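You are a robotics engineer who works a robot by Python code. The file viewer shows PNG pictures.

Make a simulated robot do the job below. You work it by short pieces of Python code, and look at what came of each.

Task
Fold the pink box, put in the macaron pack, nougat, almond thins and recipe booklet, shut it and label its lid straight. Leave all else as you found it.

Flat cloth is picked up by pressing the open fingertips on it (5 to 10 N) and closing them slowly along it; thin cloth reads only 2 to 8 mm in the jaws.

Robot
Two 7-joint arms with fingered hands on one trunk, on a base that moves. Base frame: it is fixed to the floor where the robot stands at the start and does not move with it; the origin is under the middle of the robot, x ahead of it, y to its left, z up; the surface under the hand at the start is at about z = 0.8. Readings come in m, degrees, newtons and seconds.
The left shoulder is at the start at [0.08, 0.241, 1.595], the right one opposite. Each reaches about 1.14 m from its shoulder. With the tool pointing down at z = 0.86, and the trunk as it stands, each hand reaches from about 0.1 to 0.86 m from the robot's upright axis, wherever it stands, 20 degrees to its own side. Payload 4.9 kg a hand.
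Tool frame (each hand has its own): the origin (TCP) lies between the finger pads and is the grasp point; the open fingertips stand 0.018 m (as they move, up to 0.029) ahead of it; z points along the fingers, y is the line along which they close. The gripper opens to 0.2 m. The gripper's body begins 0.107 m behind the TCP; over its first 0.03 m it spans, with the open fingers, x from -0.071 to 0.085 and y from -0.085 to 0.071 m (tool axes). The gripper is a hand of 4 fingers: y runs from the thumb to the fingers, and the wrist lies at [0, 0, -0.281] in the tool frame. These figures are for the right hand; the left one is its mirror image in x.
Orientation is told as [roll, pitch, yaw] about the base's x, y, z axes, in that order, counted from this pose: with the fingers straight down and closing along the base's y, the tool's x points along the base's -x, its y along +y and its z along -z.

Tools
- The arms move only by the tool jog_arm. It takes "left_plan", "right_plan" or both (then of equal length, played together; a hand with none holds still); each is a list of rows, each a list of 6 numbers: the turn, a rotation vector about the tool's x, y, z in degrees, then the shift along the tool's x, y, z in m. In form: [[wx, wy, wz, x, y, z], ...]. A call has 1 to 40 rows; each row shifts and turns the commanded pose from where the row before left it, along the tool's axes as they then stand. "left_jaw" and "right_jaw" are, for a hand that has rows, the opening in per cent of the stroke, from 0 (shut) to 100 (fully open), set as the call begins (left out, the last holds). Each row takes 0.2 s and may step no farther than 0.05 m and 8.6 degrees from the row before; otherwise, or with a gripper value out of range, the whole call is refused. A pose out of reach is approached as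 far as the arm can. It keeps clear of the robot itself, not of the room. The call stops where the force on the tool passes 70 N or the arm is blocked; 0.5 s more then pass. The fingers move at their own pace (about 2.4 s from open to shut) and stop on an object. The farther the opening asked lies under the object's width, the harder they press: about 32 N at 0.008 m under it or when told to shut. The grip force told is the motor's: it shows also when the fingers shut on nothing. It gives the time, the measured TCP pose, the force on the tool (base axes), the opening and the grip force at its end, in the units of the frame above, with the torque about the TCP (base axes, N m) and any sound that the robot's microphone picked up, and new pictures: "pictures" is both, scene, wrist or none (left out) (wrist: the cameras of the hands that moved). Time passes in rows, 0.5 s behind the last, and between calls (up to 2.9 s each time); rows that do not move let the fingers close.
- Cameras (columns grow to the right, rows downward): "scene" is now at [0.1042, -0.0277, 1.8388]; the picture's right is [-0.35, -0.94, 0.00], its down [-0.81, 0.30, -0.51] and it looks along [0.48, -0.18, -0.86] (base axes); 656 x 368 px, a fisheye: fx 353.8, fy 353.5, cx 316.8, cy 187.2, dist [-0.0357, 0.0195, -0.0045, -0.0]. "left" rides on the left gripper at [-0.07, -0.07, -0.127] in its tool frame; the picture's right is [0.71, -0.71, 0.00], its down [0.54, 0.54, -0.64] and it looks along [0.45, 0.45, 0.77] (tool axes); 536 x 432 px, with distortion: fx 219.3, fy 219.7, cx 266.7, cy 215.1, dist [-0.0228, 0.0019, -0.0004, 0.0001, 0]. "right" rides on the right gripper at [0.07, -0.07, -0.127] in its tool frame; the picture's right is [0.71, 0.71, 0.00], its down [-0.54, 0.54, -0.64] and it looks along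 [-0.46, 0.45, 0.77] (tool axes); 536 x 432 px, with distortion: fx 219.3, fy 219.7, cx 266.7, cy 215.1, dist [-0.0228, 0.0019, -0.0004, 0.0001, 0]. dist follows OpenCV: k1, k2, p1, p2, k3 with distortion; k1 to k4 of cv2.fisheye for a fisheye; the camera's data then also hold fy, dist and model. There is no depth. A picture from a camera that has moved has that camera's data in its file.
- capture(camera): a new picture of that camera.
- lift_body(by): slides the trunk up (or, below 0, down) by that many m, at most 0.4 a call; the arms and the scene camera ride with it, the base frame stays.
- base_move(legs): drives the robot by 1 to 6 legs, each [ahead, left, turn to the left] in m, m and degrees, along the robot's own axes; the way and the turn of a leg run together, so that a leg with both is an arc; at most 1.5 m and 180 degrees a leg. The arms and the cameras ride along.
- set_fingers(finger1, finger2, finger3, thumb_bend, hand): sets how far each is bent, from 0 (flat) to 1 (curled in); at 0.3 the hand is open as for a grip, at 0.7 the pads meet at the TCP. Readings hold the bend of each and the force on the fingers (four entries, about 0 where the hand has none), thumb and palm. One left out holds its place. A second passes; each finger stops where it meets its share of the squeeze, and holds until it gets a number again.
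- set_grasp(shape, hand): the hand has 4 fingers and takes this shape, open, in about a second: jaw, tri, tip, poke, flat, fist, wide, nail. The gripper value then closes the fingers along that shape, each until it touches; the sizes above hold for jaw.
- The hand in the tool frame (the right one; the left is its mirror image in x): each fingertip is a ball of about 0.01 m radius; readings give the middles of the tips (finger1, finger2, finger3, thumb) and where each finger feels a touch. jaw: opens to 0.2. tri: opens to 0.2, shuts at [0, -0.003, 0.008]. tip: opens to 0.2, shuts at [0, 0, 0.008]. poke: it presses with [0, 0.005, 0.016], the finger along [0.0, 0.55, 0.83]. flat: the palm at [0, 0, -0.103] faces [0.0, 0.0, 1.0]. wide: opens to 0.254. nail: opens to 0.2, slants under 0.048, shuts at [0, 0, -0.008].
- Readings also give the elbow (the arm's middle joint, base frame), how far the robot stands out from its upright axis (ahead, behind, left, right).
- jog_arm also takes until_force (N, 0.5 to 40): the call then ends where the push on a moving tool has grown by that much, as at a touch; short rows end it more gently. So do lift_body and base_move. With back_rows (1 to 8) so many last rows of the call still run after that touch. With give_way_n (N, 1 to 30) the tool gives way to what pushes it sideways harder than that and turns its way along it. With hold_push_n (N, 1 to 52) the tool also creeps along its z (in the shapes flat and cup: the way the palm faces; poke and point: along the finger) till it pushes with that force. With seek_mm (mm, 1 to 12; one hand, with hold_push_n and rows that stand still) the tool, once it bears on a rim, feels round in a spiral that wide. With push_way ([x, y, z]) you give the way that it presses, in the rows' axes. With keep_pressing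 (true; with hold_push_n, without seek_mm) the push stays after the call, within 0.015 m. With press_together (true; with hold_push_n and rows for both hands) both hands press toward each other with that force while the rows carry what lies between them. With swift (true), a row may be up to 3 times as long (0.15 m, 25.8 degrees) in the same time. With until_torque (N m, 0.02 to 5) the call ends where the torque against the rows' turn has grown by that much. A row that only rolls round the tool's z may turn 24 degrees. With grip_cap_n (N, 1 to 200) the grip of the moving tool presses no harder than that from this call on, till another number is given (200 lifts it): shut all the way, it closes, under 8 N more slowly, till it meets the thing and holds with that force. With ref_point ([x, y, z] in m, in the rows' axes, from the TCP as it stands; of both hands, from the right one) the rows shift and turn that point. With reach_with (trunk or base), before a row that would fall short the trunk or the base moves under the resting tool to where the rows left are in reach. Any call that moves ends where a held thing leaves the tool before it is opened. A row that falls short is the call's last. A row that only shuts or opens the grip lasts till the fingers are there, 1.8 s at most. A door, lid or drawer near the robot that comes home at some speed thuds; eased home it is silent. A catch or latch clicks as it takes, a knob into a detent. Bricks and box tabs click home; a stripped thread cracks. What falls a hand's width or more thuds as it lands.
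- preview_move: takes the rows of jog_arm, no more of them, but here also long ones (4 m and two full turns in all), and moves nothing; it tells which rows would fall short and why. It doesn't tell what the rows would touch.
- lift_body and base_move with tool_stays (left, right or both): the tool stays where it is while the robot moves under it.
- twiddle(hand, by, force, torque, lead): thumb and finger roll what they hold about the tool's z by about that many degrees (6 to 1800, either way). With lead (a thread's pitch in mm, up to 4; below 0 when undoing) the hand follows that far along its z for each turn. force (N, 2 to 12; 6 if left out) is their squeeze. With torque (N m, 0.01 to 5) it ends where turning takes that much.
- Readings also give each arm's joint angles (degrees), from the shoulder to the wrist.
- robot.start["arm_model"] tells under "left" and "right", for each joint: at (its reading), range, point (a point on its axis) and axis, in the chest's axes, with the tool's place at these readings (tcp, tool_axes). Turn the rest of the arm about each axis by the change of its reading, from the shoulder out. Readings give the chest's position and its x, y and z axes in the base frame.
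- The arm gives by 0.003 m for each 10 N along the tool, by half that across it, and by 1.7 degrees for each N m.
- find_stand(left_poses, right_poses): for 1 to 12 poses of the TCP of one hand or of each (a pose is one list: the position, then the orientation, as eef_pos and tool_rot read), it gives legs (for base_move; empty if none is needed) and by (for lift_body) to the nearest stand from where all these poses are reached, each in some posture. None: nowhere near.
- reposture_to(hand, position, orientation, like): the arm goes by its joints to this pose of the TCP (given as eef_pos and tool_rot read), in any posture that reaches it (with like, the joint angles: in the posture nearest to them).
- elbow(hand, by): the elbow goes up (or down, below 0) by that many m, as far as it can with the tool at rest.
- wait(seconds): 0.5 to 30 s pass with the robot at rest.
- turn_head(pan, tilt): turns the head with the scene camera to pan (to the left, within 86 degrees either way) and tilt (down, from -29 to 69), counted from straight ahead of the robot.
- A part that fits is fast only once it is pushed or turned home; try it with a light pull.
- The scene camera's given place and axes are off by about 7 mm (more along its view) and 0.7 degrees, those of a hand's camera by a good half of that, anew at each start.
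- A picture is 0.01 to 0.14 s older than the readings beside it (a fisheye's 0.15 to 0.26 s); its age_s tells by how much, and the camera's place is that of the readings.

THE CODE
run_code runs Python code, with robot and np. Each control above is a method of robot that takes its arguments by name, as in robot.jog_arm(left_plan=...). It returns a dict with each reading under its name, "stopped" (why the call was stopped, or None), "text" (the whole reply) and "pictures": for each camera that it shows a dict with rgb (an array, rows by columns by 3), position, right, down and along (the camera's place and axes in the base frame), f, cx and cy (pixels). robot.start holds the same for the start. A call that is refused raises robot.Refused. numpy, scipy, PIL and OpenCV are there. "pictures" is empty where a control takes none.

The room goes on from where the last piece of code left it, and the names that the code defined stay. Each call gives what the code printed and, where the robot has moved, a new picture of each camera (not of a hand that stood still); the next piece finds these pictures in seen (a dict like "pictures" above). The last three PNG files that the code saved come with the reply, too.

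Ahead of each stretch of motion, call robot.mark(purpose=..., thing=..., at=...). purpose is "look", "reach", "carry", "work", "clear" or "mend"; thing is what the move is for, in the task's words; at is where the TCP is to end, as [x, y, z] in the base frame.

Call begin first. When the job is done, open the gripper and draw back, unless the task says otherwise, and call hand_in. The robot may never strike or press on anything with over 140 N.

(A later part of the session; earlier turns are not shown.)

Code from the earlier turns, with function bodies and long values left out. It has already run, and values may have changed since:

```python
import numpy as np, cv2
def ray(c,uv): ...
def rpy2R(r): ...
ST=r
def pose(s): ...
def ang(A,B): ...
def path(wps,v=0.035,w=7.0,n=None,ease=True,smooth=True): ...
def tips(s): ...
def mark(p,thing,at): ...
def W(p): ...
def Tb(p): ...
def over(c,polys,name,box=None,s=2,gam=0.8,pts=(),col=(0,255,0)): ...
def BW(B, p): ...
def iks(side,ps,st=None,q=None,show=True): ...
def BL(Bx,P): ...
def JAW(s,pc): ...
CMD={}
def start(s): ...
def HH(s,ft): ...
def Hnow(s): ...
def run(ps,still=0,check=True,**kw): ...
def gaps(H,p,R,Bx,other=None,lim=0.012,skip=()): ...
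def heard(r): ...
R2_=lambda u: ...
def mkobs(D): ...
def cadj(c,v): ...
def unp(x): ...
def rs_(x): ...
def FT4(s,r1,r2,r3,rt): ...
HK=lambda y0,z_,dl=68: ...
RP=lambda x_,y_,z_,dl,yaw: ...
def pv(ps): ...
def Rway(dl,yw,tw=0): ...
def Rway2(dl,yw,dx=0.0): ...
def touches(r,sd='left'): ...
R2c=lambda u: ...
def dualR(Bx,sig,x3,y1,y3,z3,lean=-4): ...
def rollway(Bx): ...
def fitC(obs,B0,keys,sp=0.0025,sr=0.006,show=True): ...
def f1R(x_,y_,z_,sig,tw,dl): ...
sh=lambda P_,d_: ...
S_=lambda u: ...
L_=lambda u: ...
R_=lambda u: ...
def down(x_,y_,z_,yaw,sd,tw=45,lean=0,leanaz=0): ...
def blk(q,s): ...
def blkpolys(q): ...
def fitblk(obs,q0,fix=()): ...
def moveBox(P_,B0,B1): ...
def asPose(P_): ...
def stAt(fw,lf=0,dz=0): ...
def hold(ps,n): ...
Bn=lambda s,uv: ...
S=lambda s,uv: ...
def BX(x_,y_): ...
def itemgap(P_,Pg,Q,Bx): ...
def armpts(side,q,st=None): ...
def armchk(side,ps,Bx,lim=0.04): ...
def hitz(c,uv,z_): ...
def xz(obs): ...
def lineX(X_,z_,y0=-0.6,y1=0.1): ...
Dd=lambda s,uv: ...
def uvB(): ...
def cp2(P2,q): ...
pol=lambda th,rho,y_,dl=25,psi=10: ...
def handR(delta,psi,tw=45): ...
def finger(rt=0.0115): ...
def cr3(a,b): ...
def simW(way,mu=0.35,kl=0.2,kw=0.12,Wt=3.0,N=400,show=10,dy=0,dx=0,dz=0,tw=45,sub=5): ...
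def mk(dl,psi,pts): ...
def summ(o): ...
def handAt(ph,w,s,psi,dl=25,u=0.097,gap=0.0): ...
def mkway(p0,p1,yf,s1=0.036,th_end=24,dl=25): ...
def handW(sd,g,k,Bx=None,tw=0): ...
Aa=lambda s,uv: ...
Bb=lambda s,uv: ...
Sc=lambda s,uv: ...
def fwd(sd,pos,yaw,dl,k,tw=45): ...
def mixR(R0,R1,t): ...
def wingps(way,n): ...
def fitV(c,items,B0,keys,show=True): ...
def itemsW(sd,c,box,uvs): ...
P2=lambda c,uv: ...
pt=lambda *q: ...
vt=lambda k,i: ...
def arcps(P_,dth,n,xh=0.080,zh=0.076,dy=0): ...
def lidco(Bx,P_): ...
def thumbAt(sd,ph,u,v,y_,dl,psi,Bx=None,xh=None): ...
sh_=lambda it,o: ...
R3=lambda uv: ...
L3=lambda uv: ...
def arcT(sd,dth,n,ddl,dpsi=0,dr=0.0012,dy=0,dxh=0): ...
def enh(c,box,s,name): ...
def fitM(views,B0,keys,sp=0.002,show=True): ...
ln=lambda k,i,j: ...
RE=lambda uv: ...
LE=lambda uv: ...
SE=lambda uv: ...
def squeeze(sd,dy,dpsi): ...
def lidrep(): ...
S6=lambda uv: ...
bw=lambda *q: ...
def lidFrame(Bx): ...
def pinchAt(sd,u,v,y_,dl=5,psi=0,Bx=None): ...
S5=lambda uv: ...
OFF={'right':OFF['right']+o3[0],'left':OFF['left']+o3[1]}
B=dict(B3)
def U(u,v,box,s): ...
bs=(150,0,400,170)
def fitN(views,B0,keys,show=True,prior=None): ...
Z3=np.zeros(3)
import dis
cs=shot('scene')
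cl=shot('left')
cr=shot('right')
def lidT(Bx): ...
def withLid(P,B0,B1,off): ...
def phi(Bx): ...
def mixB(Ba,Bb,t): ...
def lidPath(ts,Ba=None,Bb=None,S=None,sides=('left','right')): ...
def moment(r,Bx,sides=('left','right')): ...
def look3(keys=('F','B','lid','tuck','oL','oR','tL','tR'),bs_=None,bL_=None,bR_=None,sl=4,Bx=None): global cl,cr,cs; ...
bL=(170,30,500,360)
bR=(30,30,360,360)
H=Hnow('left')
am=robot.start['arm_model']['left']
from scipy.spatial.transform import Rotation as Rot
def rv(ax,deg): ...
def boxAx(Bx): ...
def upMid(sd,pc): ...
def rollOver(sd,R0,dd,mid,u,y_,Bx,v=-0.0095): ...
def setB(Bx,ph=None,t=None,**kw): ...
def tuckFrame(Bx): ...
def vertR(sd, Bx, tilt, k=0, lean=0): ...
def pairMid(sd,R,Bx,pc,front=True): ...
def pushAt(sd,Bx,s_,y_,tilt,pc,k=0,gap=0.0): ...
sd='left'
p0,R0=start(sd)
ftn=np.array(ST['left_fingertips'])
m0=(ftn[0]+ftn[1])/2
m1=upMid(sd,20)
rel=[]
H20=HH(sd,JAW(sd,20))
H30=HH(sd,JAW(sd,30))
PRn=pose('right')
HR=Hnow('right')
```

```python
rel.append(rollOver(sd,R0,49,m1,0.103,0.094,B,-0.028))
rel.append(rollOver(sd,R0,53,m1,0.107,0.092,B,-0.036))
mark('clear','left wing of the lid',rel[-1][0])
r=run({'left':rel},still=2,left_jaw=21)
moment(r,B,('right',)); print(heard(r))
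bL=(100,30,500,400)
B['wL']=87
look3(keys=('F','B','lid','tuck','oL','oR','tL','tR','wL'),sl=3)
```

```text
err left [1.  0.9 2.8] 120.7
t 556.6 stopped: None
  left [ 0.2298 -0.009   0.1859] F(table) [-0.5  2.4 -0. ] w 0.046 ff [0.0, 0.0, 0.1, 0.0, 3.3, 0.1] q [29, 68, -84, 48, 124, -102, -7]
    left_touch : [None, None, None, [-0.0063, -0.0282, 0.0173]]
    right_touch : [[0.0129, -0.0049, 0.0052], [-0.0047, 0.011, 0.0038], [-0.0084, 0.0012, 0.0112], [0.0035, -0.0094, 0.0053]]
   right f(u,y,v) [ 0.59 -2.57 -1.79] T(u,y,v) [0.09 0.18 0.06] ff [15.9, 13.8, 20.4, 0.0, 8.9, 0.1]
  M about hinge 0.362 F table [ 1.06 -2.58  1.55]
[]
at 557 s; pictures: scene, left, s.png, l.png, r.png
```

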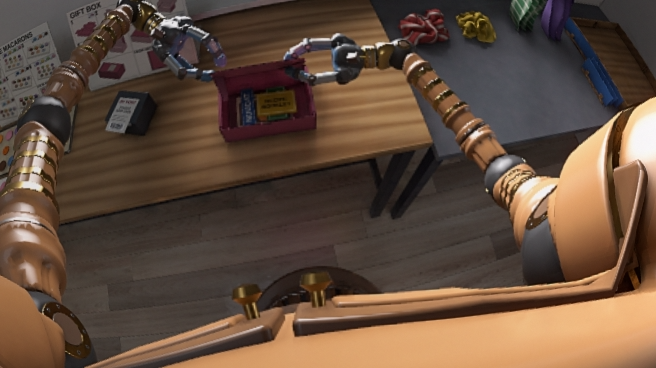

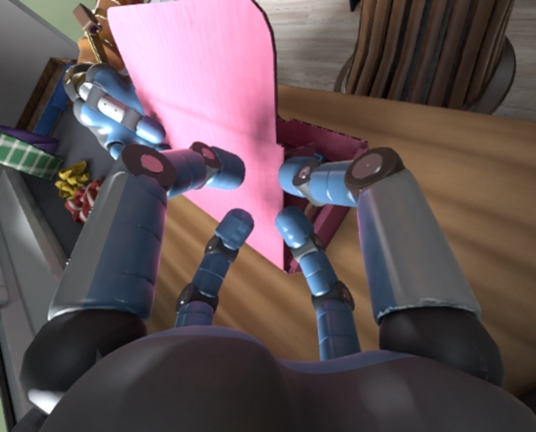

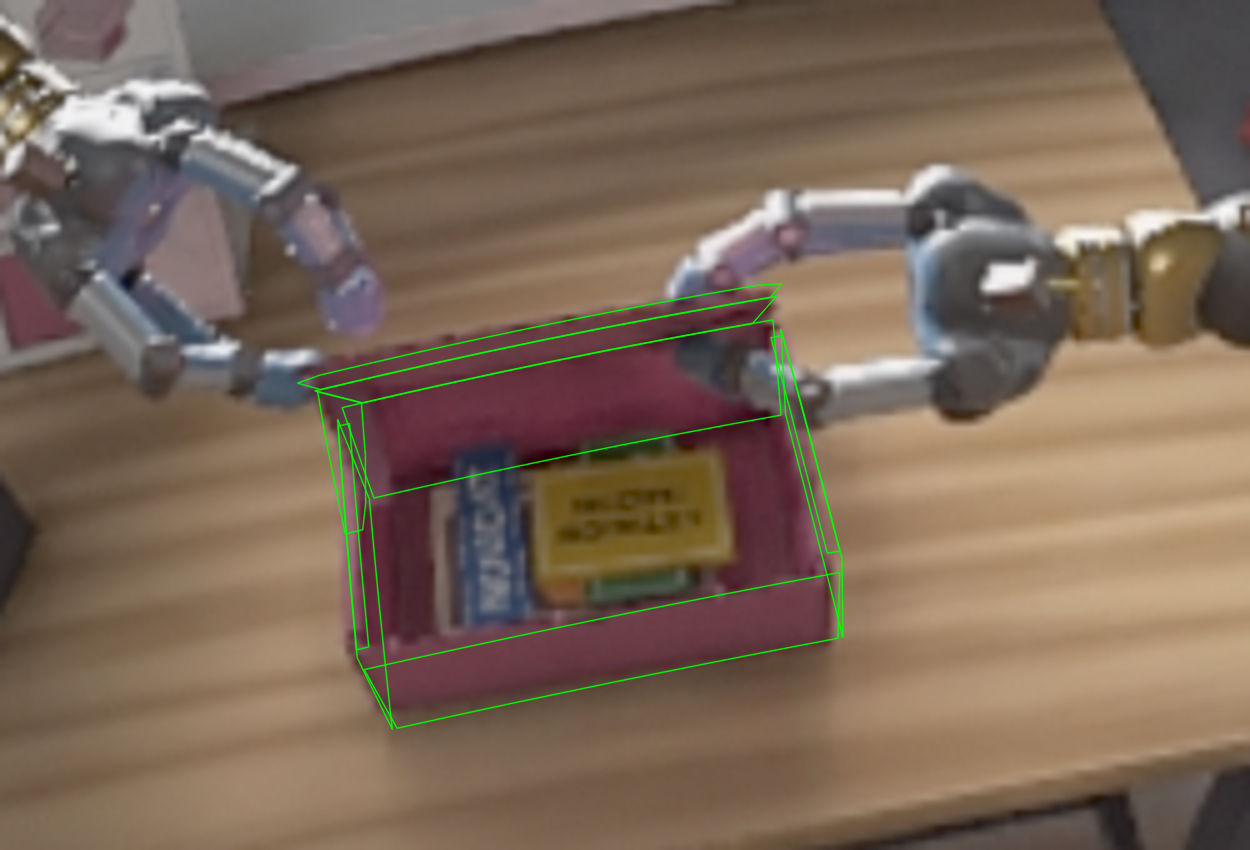

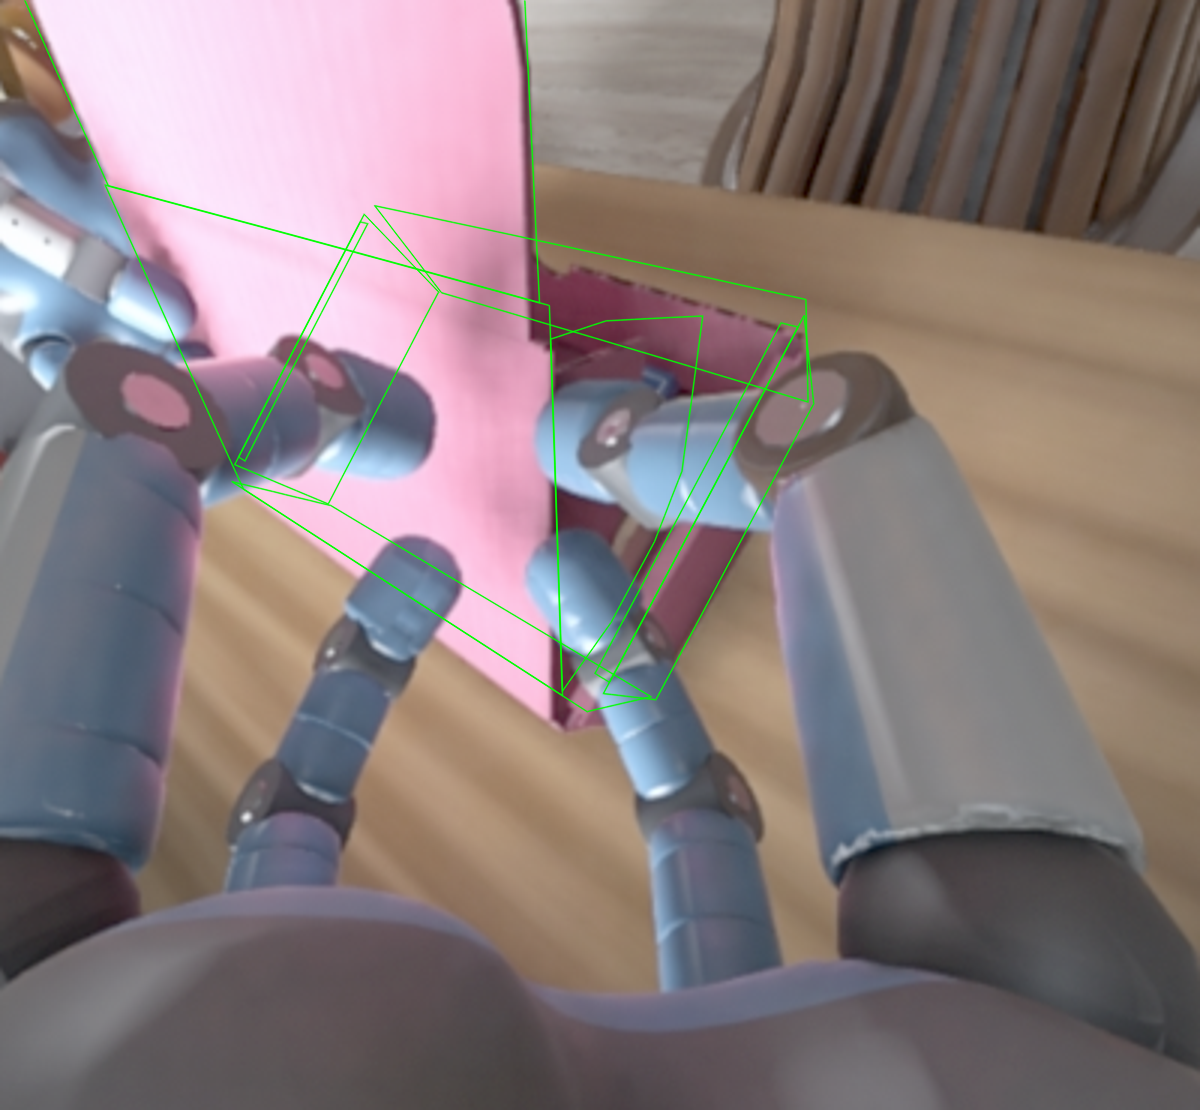

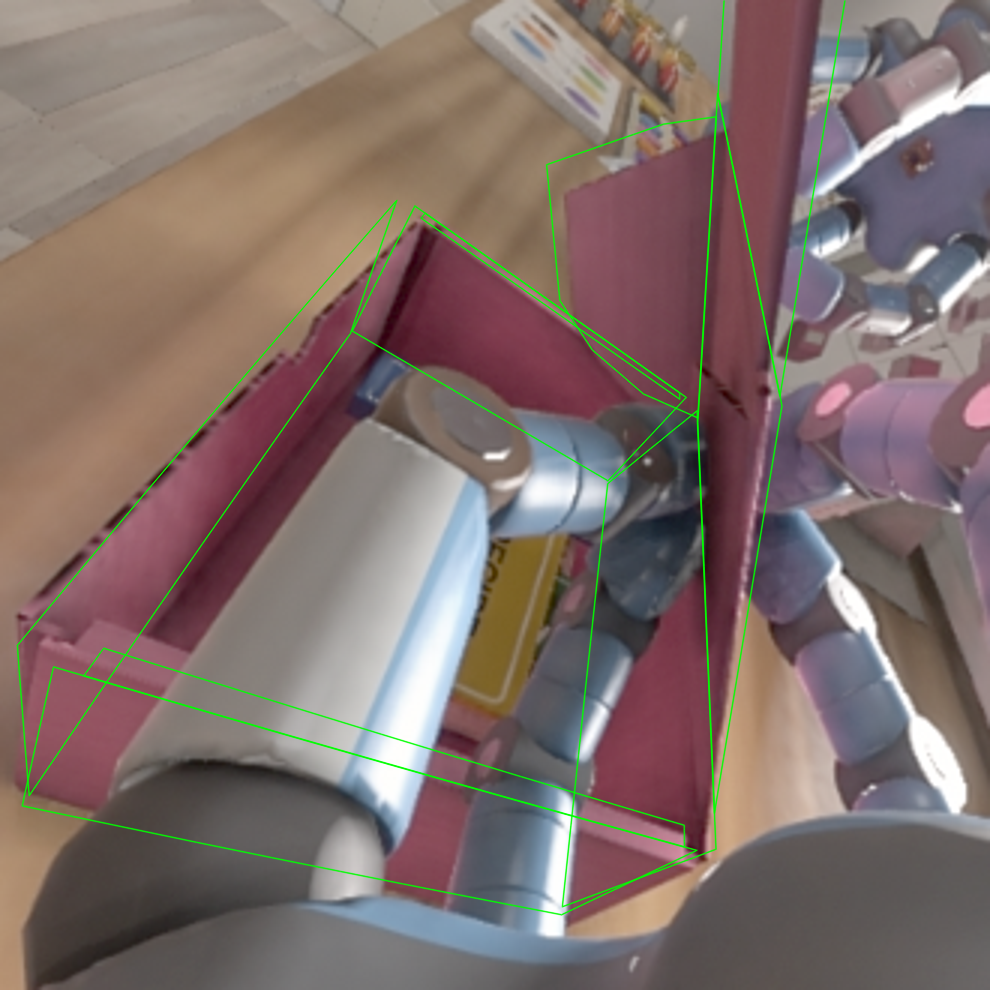

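```python
import types
mine={'U','R0','p0','H','T','q','mid','o','eu','ey','ev','p','R','ps','bl','B1','B2','B4','S0','Z3','bs','bL','bR','cs','cl','cr','views','polys','ts','am','sd','rel','ftn','m0','m1','HR','PRn','PR_','PL_','phi','moment','mixB','setB','rv','Rot','seq','k','s','i','f','dd','n','Bx','pl','boxAx','H20','H30','fitN','lidT','B0_','look3','ph','o_','t_','s_','tl','v_','uv','vertR','pushAt','pairMid','upMid'}
new={'rollOver','pushAt','vertR','pairMid','tuckFrame','setB','boxAx','upMid','look3','moment','lidPath','withLid','lidT','fitN','phi','mixB','rv','U'}
def gl(co):
    s_={i_.argval for i_ in dis.get_instructions(co) if i_.opname=='LOAD_GLOBAL'}
    for c_ in co.co_consts:
        if isinstance(c_,types.CodeType): s_|=gl(c_)
    return s_
for n_,f_ in list(globals().items()):
    if isinstance(f_,types.FunctionType) and n_ not in new and f_.__globals__ is globals():
        x_=gl(f_.__code__)&mine
        if x_: print(n_,x_)
```

```text
rpy2R {'R0', 'Rot'}
R2rpy {'R0', 'Rot'}
S {'cs'}
fk {'Rot'}
ik {'Rot'}
Rz {'Rot'}
Rx {'Rot'}
Ry {'Rot'}
Rax {'Rot'}
ang {'Rot'}
path {'Rot'}
rows {'Rot'}
R_ {'cr'}
adj {'Rot'}
g2 {'f'}
g15 {'f'}
see {'p', 'R'}
g45 {'f'}
dpOri {'Rot'}
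chkL {'HR'}
look {'cl', 'cr'}
mkT {'Rot'}
resf {'cl', 'U'}
hit2 {'cl', 'o'}
S_ {'cs'}
L_ {'cl'}
R2_ {'cr'}
cadj {'Rot'}
R2c {'cr'}
asPose {'Rot'}
armpts {'Rot'}
Dd {'cr'}
Sc {'cs'}
mixR {'Rot'}
R3 {'cr'}
L3 {'cl'}
S6 {'cs'}
arcT {'Rot'}
RE {'cr'}
LE {'cl'}
SE {'cs'}
squeeze {'Rot'}
S5 {'cs'}
at 557 s; pictures: none, as the robot has not moved
```

```python
R0=np.diag([-1.,1,-1])
print(np.round(rpy2R([-83.0,-39.5,-0.3]),4))
print({s:(np.round((CMD[s][0]-pose(s)[0])*1000,1),round(float(ang(CMD[s][1],pose(s)[1])),2)) for s in CMD}, list(CMD))
views=[(cs,Z3,1.0,[('v','base',1,U(388,708,bs,5)),('v','base',0,U(832,640,bs,5))]),
 (cl,OFF['left'],0.7,[('v','F',2,U(803,340,bL,3)),('v','lid',2,U(547,345,bL,3)),('v','lid',3,U(553,718,bL,3)),('l','lid',0,3,U(450,638,bL,3)),('l','tuck',4,5,U(527,100,bL,3)),('l','tuck',0,1,U(65,90,bL,3))]),
 (cr,OFF['right'],0.7,[('v','lid',1,U(768,385,bR,3)),('l','lid',0,1,U(748,600,bR,3)),('l','lid',0,1,U(710,830,bR,3)),('v','F',2,U(418,222,bR,3)),('v','F',1,U(18,618,bR,3)),('v','base',0,U(18,786,bR,3)),('l','tR',1,2,U(640,818,bR,3)),('l','tuck',0,1,U(820,50,bR,3)),('v','wL',4,U(567,192,bR,3)),('l','wL',3,4,U(572,290,bR,3))])]
B2=fitN(views,B,['x','y','z','yaw','lid','tuck','F','B','wL']); print(phi(B2))
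for s in ('left','right'):
    print(s, np.round(lidco(B2,tips(s)-OFF[s])[0],4))
over(cr,[], 'r.png', box=(180,60,330,200), s=7, gam=0.6)
over(cl,[], 'l.png', box=(250,100,400,290), s=6, gam=0.45)
```

```text
[[-0.7716  0.632   0.0723]
 [ 0.004   0.1186 -0.9929]
 [-0.6361 -0.7659 -0.094 ]]
{'right': (array([ 0.7,  0. , -3.2]), 0.6), 'left': (array([-1.2, -0.7, -2.8]), 0.21)} ['right', 'left']
{'x': 0.183, 'y': -0.1215, 'z': 0.0016, 'yaw': -3.0817, 'lid': 43.2752, 'tuck': 0.0052, 'F': 85.1586, 'B': 83.3563, 'wL': 107.5832}
[-1.5  1.7  0.1  0.8  1.4 -2.9 -2.1 -0.  -1.2 -1.7  0.  -1.9 -1.6  0.6
  1.9  2.   1.2  0.6 -2.4  1.8 -0.3  1.5 -1.1  0.4  0.5 -0.9  0.5  0.4]
53.4
left [[ 0.1377 -0.0335  0.0929]
 [ 0.0958 -0.0352  0.0977]
 [ 0.0946 -0.0098  0.124 ]
 [ 0.1313 -0.0047  0.1238]]
right [[ 0.1113 -0.0089 -0.0759]
 [ 0.0875 -0.0097 -0.0728]
 [ 0.0897  0.0146 -0.0748]
 [ 0.1063  0.0136 -0.0724]]
at 557 s; pictures: r.png, l.png
```

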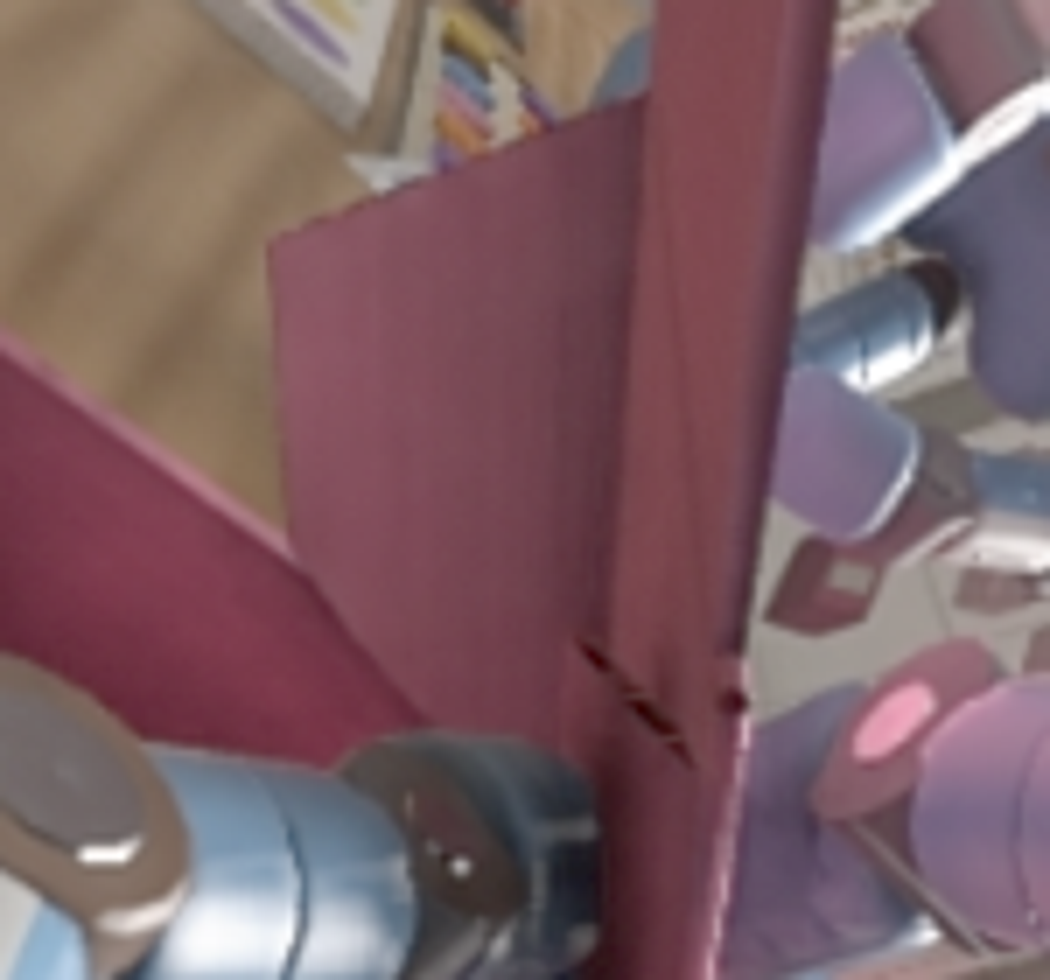

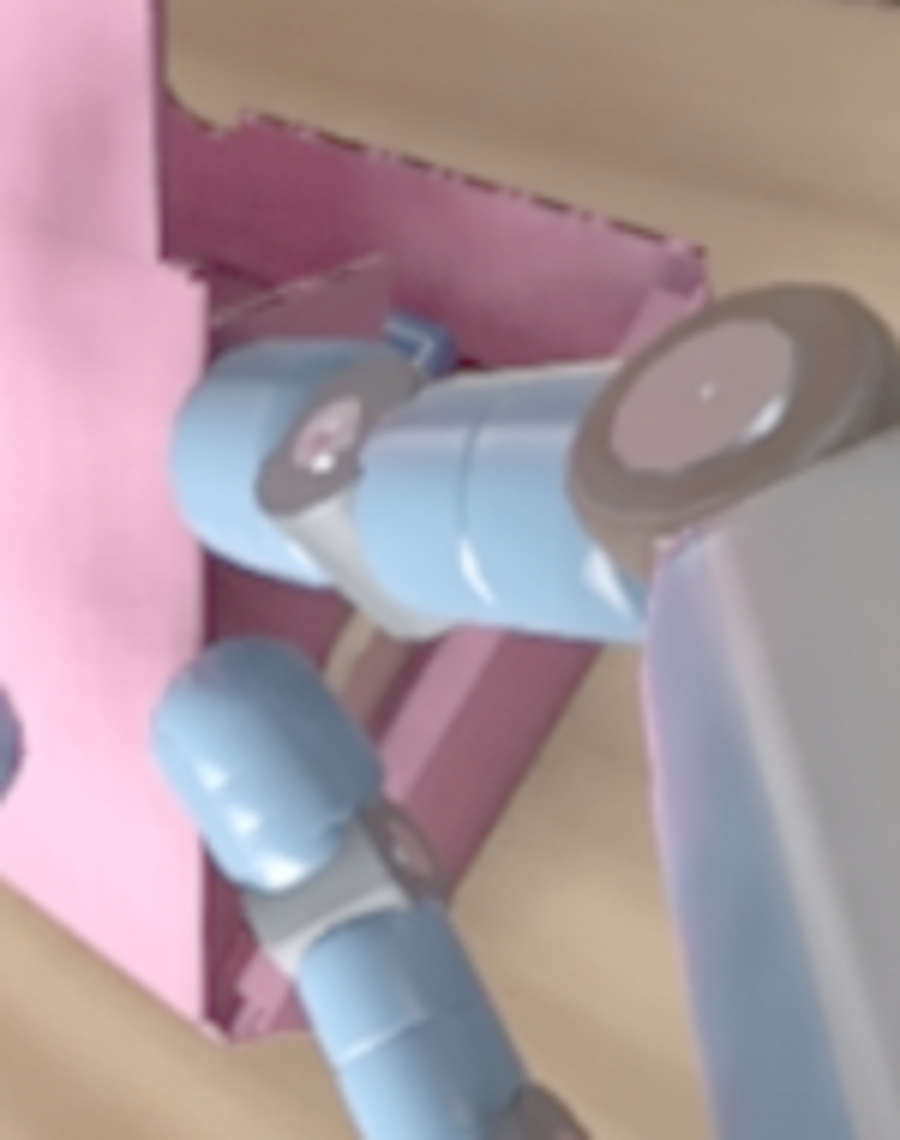

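```python
B2['z']=0.0025; B.update(B2); B['wL']=100
o,eu,ey,ev=lidFrame(B); sd='left'
pa,Ra=start(sd)
PP=pushAt(sd,B,0.059,-0.045,0,40,gap=0.018)
w1=(pa-0.028*ev+0.012*eu+0.002*ey, mixR(Ra,PP[1],0.12))
w2=((w1[0]+PP[0])/2-0.03*ev, mixR(Ra,PP[1],0.6))
pl=path([(pa,Ra),w1,w2,PP])
print(len(pl), pv({'left':pl}))
H40=HH(sd,JAW(sd,40)); PRn=pose('right'); HR=Hnow('right')
for q in pl[::2]+[pl[-1]]:
    print(np.round(Tb(q[0]),3),gaps(H40,q[0]-OFF[sd],q[1],B,other=(HR,PRn[0]-OFF['right'],PRn[1]),lim=0.03))
for t_,s_,tl in ((0,0.06,0),(25,0.057,0),(50,0.054,6),(70,0.051,17),(90,0.049,30)):
    Bx=setB(B,54,t_); q=pushAt(sd,Bx,s_,-0.045,tl,40)
    print(t_,gaps(H40,q[0]-OFF[sd],q[1],Bx,other=(HR,PRn[0]-OFF['right'],PRn[1]),lim=0.04,skip=('wL','wR')))
```

```text
11 every row is in reach
[ 0.237 -0.009  0.195] {'lid:f3': 17, 'lid:th': 12, 'tuck:th': 16, 'wL:f3': 17, 'wL:th': 12, 'card:wrist': 20}
[ 0.245 -0.019  0.227] {'lid:th': 19, 'tuck:th': 19, 'wL:th': 22}
[ 0.247 -0.059  0.25 ] {'tuck:th': 28}
[ 0.245 -0.099  0.265] {}
[ 0.223 -0.139  0.274] {'tuck:th': 29}
[ 0.201 -0.167  0.277] {'tuck:f1': 16, 'tuck:th': 16}
[ 0.201 -0.167  0.277] {'tuck:f1': 16, 'tuck:th': 16}
0 {'tuck:f1': -2, 'tuck:th': -2, 'hand:f2': 34}
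25 {'lid:f2': 32, 'lid:f3': 32, 'tuck:f1': -2, 'tuck:f2': 32, 'tuck:f3': 32, 'tuck:th': -2, 'hand:f2': 22}
50 {'lid:f2': 15, 'lid:f3': 15, 'tuck:f1': -2, 'tuck:f2': 15, 'tuck:f3': 15, 'tuck:th': -2, 'hand:f2': 16}
70 {'lid:f1': 39, 'lid:f2': 10, 'lid:f3': 10, 'lid:th': 39, 'tuck:f1': -2, 'tuck:f2': 10, 'tuck:f3': 10, 'tuck:th': -2, 'hand:f1': 37, 'hand:f2': 14}
90 {'lid:f1': 37, 'lid:f2': 9, 'lid:f3': 9, 'lid:th': 37, 'tuck:f1': -2, 'tuck:f2': 9, 'tuck:f3': 9, 'tuck:th': -2, 'hand:f1': 25, 'hand:f2': 13}
at 557 s; pictures: scene
```

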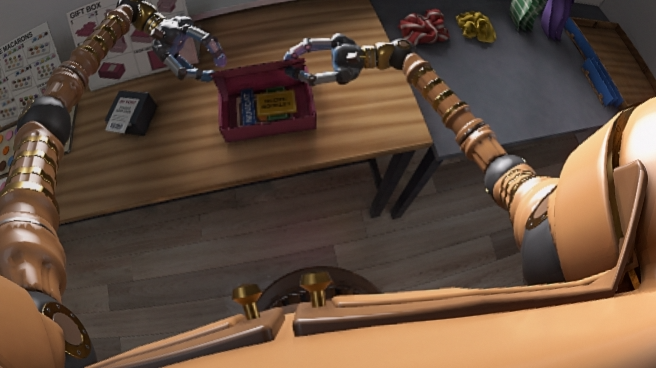

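```python
PP=pushAt(sd,B,0.059,-0.04,0,40,gap=0.018)
w2=((w1[0]+PP[0])/2-0.03*ev, mixR(Ra,PP[1],0.6))
pl=path([(pa,Ra),w1,w2,PP])
mark('reach','tuck flap of the lid',PP[0])
r=run({'left':pl},still=2,left_jaw=40)
moment(r,B,('right',))
bL=(60,0,480,400)
look3(keys=('F','B','lid','tuck','oL','oR','tL','tR','wL'),sl=3)
```

```text
err left [ 0.1 -0.6 -0.6] 0.1
t 560.2 stopped: None
  left [ 0.2018 -0.1626  0.2768] F(table) [-0.2  0.1  0. ] w 0.0787 ff [0.1, 0.1, 0.0, 0.0, 0.1, 0.0] q [20, 91, -95, 93, 90, -85, 25]
    right_touch : [[0.0133, -0.005, 0.0044], [-0.0042, 0.011, 0.0039], [-0.0096, 0.0026, 0.0098], [0.0045, -0.0093, 0.0051]]
   right f(u,y,v) [-0.14 -0.11 -0.53] T(u,y,v) [0.15 0.13 0.06] ff [14.8, 13.8, 20.5, 0.0, 9.1, 0.1]
  M about hinge 0.18 F table [ 0.5  -0.14  0.2 ]
at 560 s; pictures: scene, left, s.png, l.png, r.png
```

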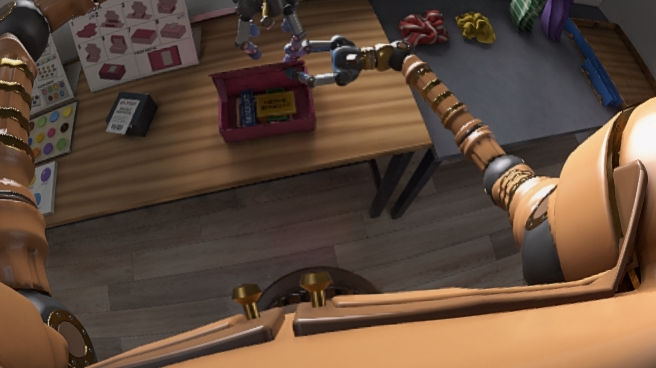

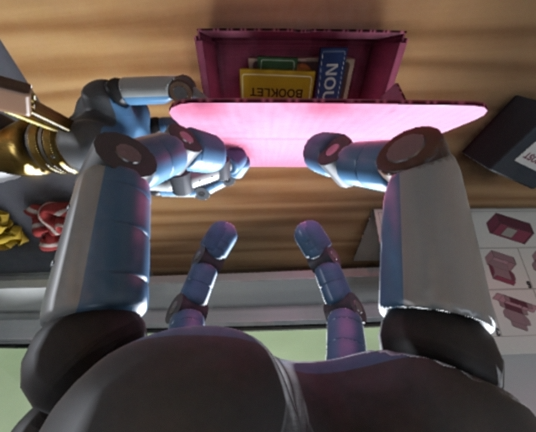

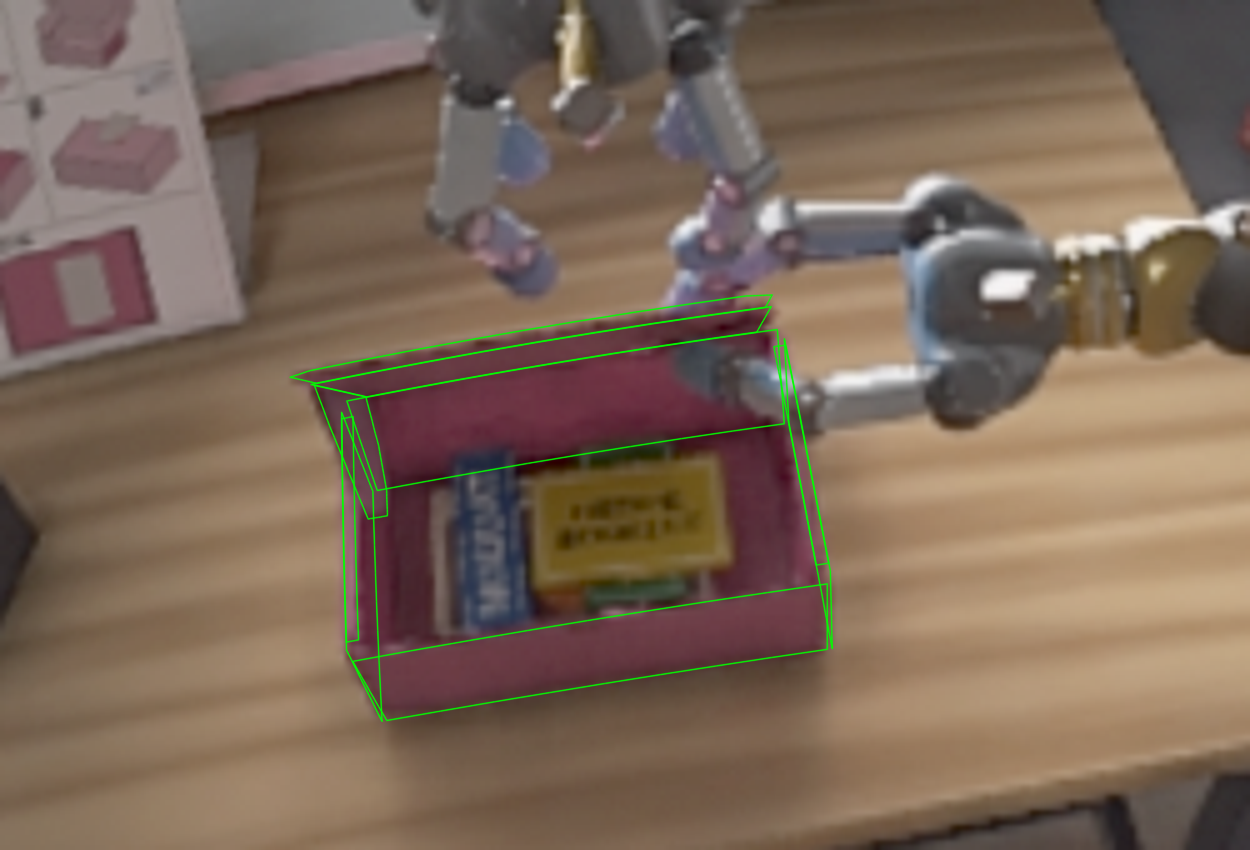

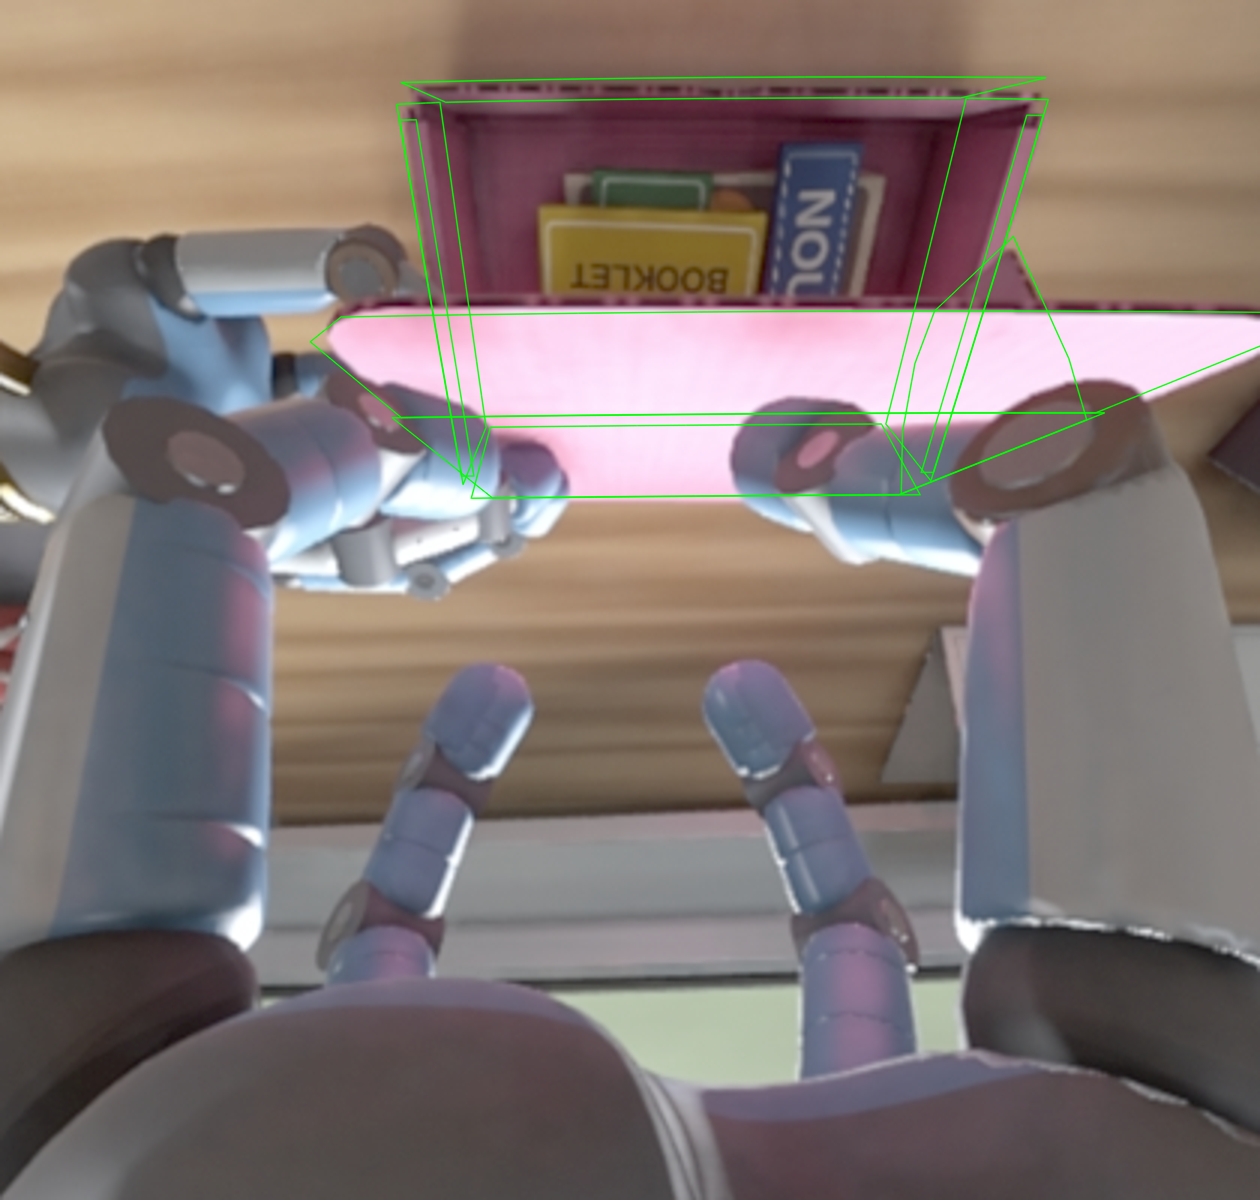

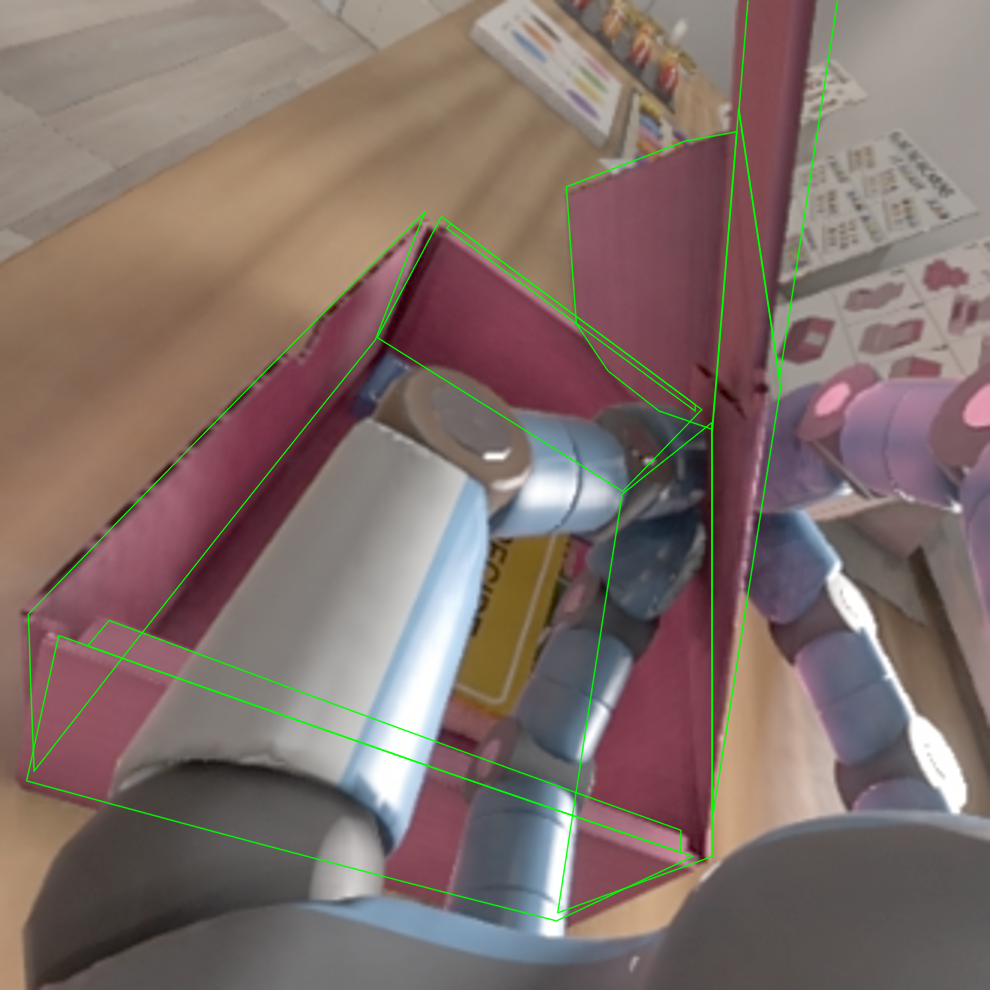

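```python
views=[(cs,Z3,1.0,[('v','base',1,U(387,718,bs,5)),('v','base',0,U(828,648,bs,5)),('l','tuck',2,3,U(540,328,bs,5))]),
 (cr,OFF['right'],0.7,[('v','lid',1,U(765,385,bR,3)),('l','lid',0,1,U(745,600,bR,3)),('l','lid',0,1,U(708,830,bR,3)),('v','F',2,U(425,222,bR,3)),('v','F',1,U(20,612,bR,3)),('v','base',0,U(22,785,bR,3)),('l','tR',1,2,U(640,815,bR,3)),('l','tuck',0,1,U(815,50,bR,3))]),
 (cl,OFF['left'],0.5,[('l','tuck',2,3,U(450,303,bL,3)),('l','tuck',2,3,U(1150,306,bL,3))])]
B2=fitN(views,B,['x','y','yaw','lid','tuck']); B.update(B2); print(phi(B))
o,eu,ey,ev=lidFrame(B); PR0=start('right'); piv=o+0.098*eu+0.002*ev+OFF['right']
def rollR(rho,P0=None):
    P0=P0 or PR0; Q=rv(ey,rho); return (piv+Q@(P0[0]-piv),Q@P0[1])
sched=[(0,0.059,0,0.009,0),(0,0.059,0,0.001,0),(7,0.058,0,0,2),(16,0.057,0,0,5),(26,0.056,1,0,6),(36,0.055,3,0,6),(45,0.054,5,0,6)]
ps={'left':[pushAt('left',setB(B,None,t_),s_,-0.04,tl,40,gap=g_) for t_,s_,tl,g_,rh in sched],'right':[rollR(x_[4]) for x_ in sched]}
mark('work','tuck flap of the lid',pushAt('left',setB(B,None,90),0.049,-0.04,30,40)[0])
r=run(ps,still=2)
B['tuck']=45; moment(r,B,('left',)); moment(r,B,('right',))
bR=(30,0,360,360)
look3(keys=('F','B','lid','tuck','oL','oR','tL','tR','wL'),sl=3)
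```

```text
{'x': 0.1831, 'y': -0.1225, 'yaw': -3.4598, 'lid': 43.836, 'tuck': -0.669}
[-1.   0.2  1.   0.2  0.4  0.7  0.5  1.2 -0.3  0.3 -2.2  0.5  0.4 -0.1
 -0.9 -1.1  0.3 -0.4 -0.2]
52.8
  err left [-1.3 -1.9  3.4] 0.3
  err right [-1.8  0.6  1.7] 0.7
t 562.2 stopped: None
  left [ 0.1583 -0.1625  0.2365] F(table) [ 1.4 -1.   5.7] w 0.0788 ff [2.3, 0.0, 0.1, 0.1, 3.3, 0.0] q [22, 90, -100, 104, 82, -80, 35]
  right [ 0.2048 -0.1982  0.1577] F(table) [-2.2  0.2 -6.2] w 0.0291 ff [11.5, 20.0, 11.5, 0.0, 25.7, 0.0] q [58, 35, -80, 79, 123, -68, 6]
    left_touch : [[-0.0474, -0.0063, 0.0191], None, None, [-0.0058, -0.0519, 0.019]]
    right_touch : [[0.0125, -0.0069, 0.0008], [0.0001, 0.0132, 0.0043], [-0.0057, 0.0058, 0.0096], [0.0054, -0.0118, 0.0073]]
   left f(u,y,v) [ 3.64 -0.9  -4.65] T(u,y,v) [ 0.01  0.16 -0.05] ff [2.3, 0.0, 0.1, 0.1, 3.3, 0.0]
  M about hinge 1.026 F table [ 1.44 -0.99  5.71]
   right f(u,y,v) [-3.59  0.12  5.48] T(u,y,v) [ 0.26 -0.29  0.06] ff [11.5, 20.0, 11.5, 0.0, 25.7, 0.0]
  M about hinge -0.843 F table [-2.19  0.25 -6.17]
at 562 s; pictures: scene, right, left, s.png, l.png, r.png
```

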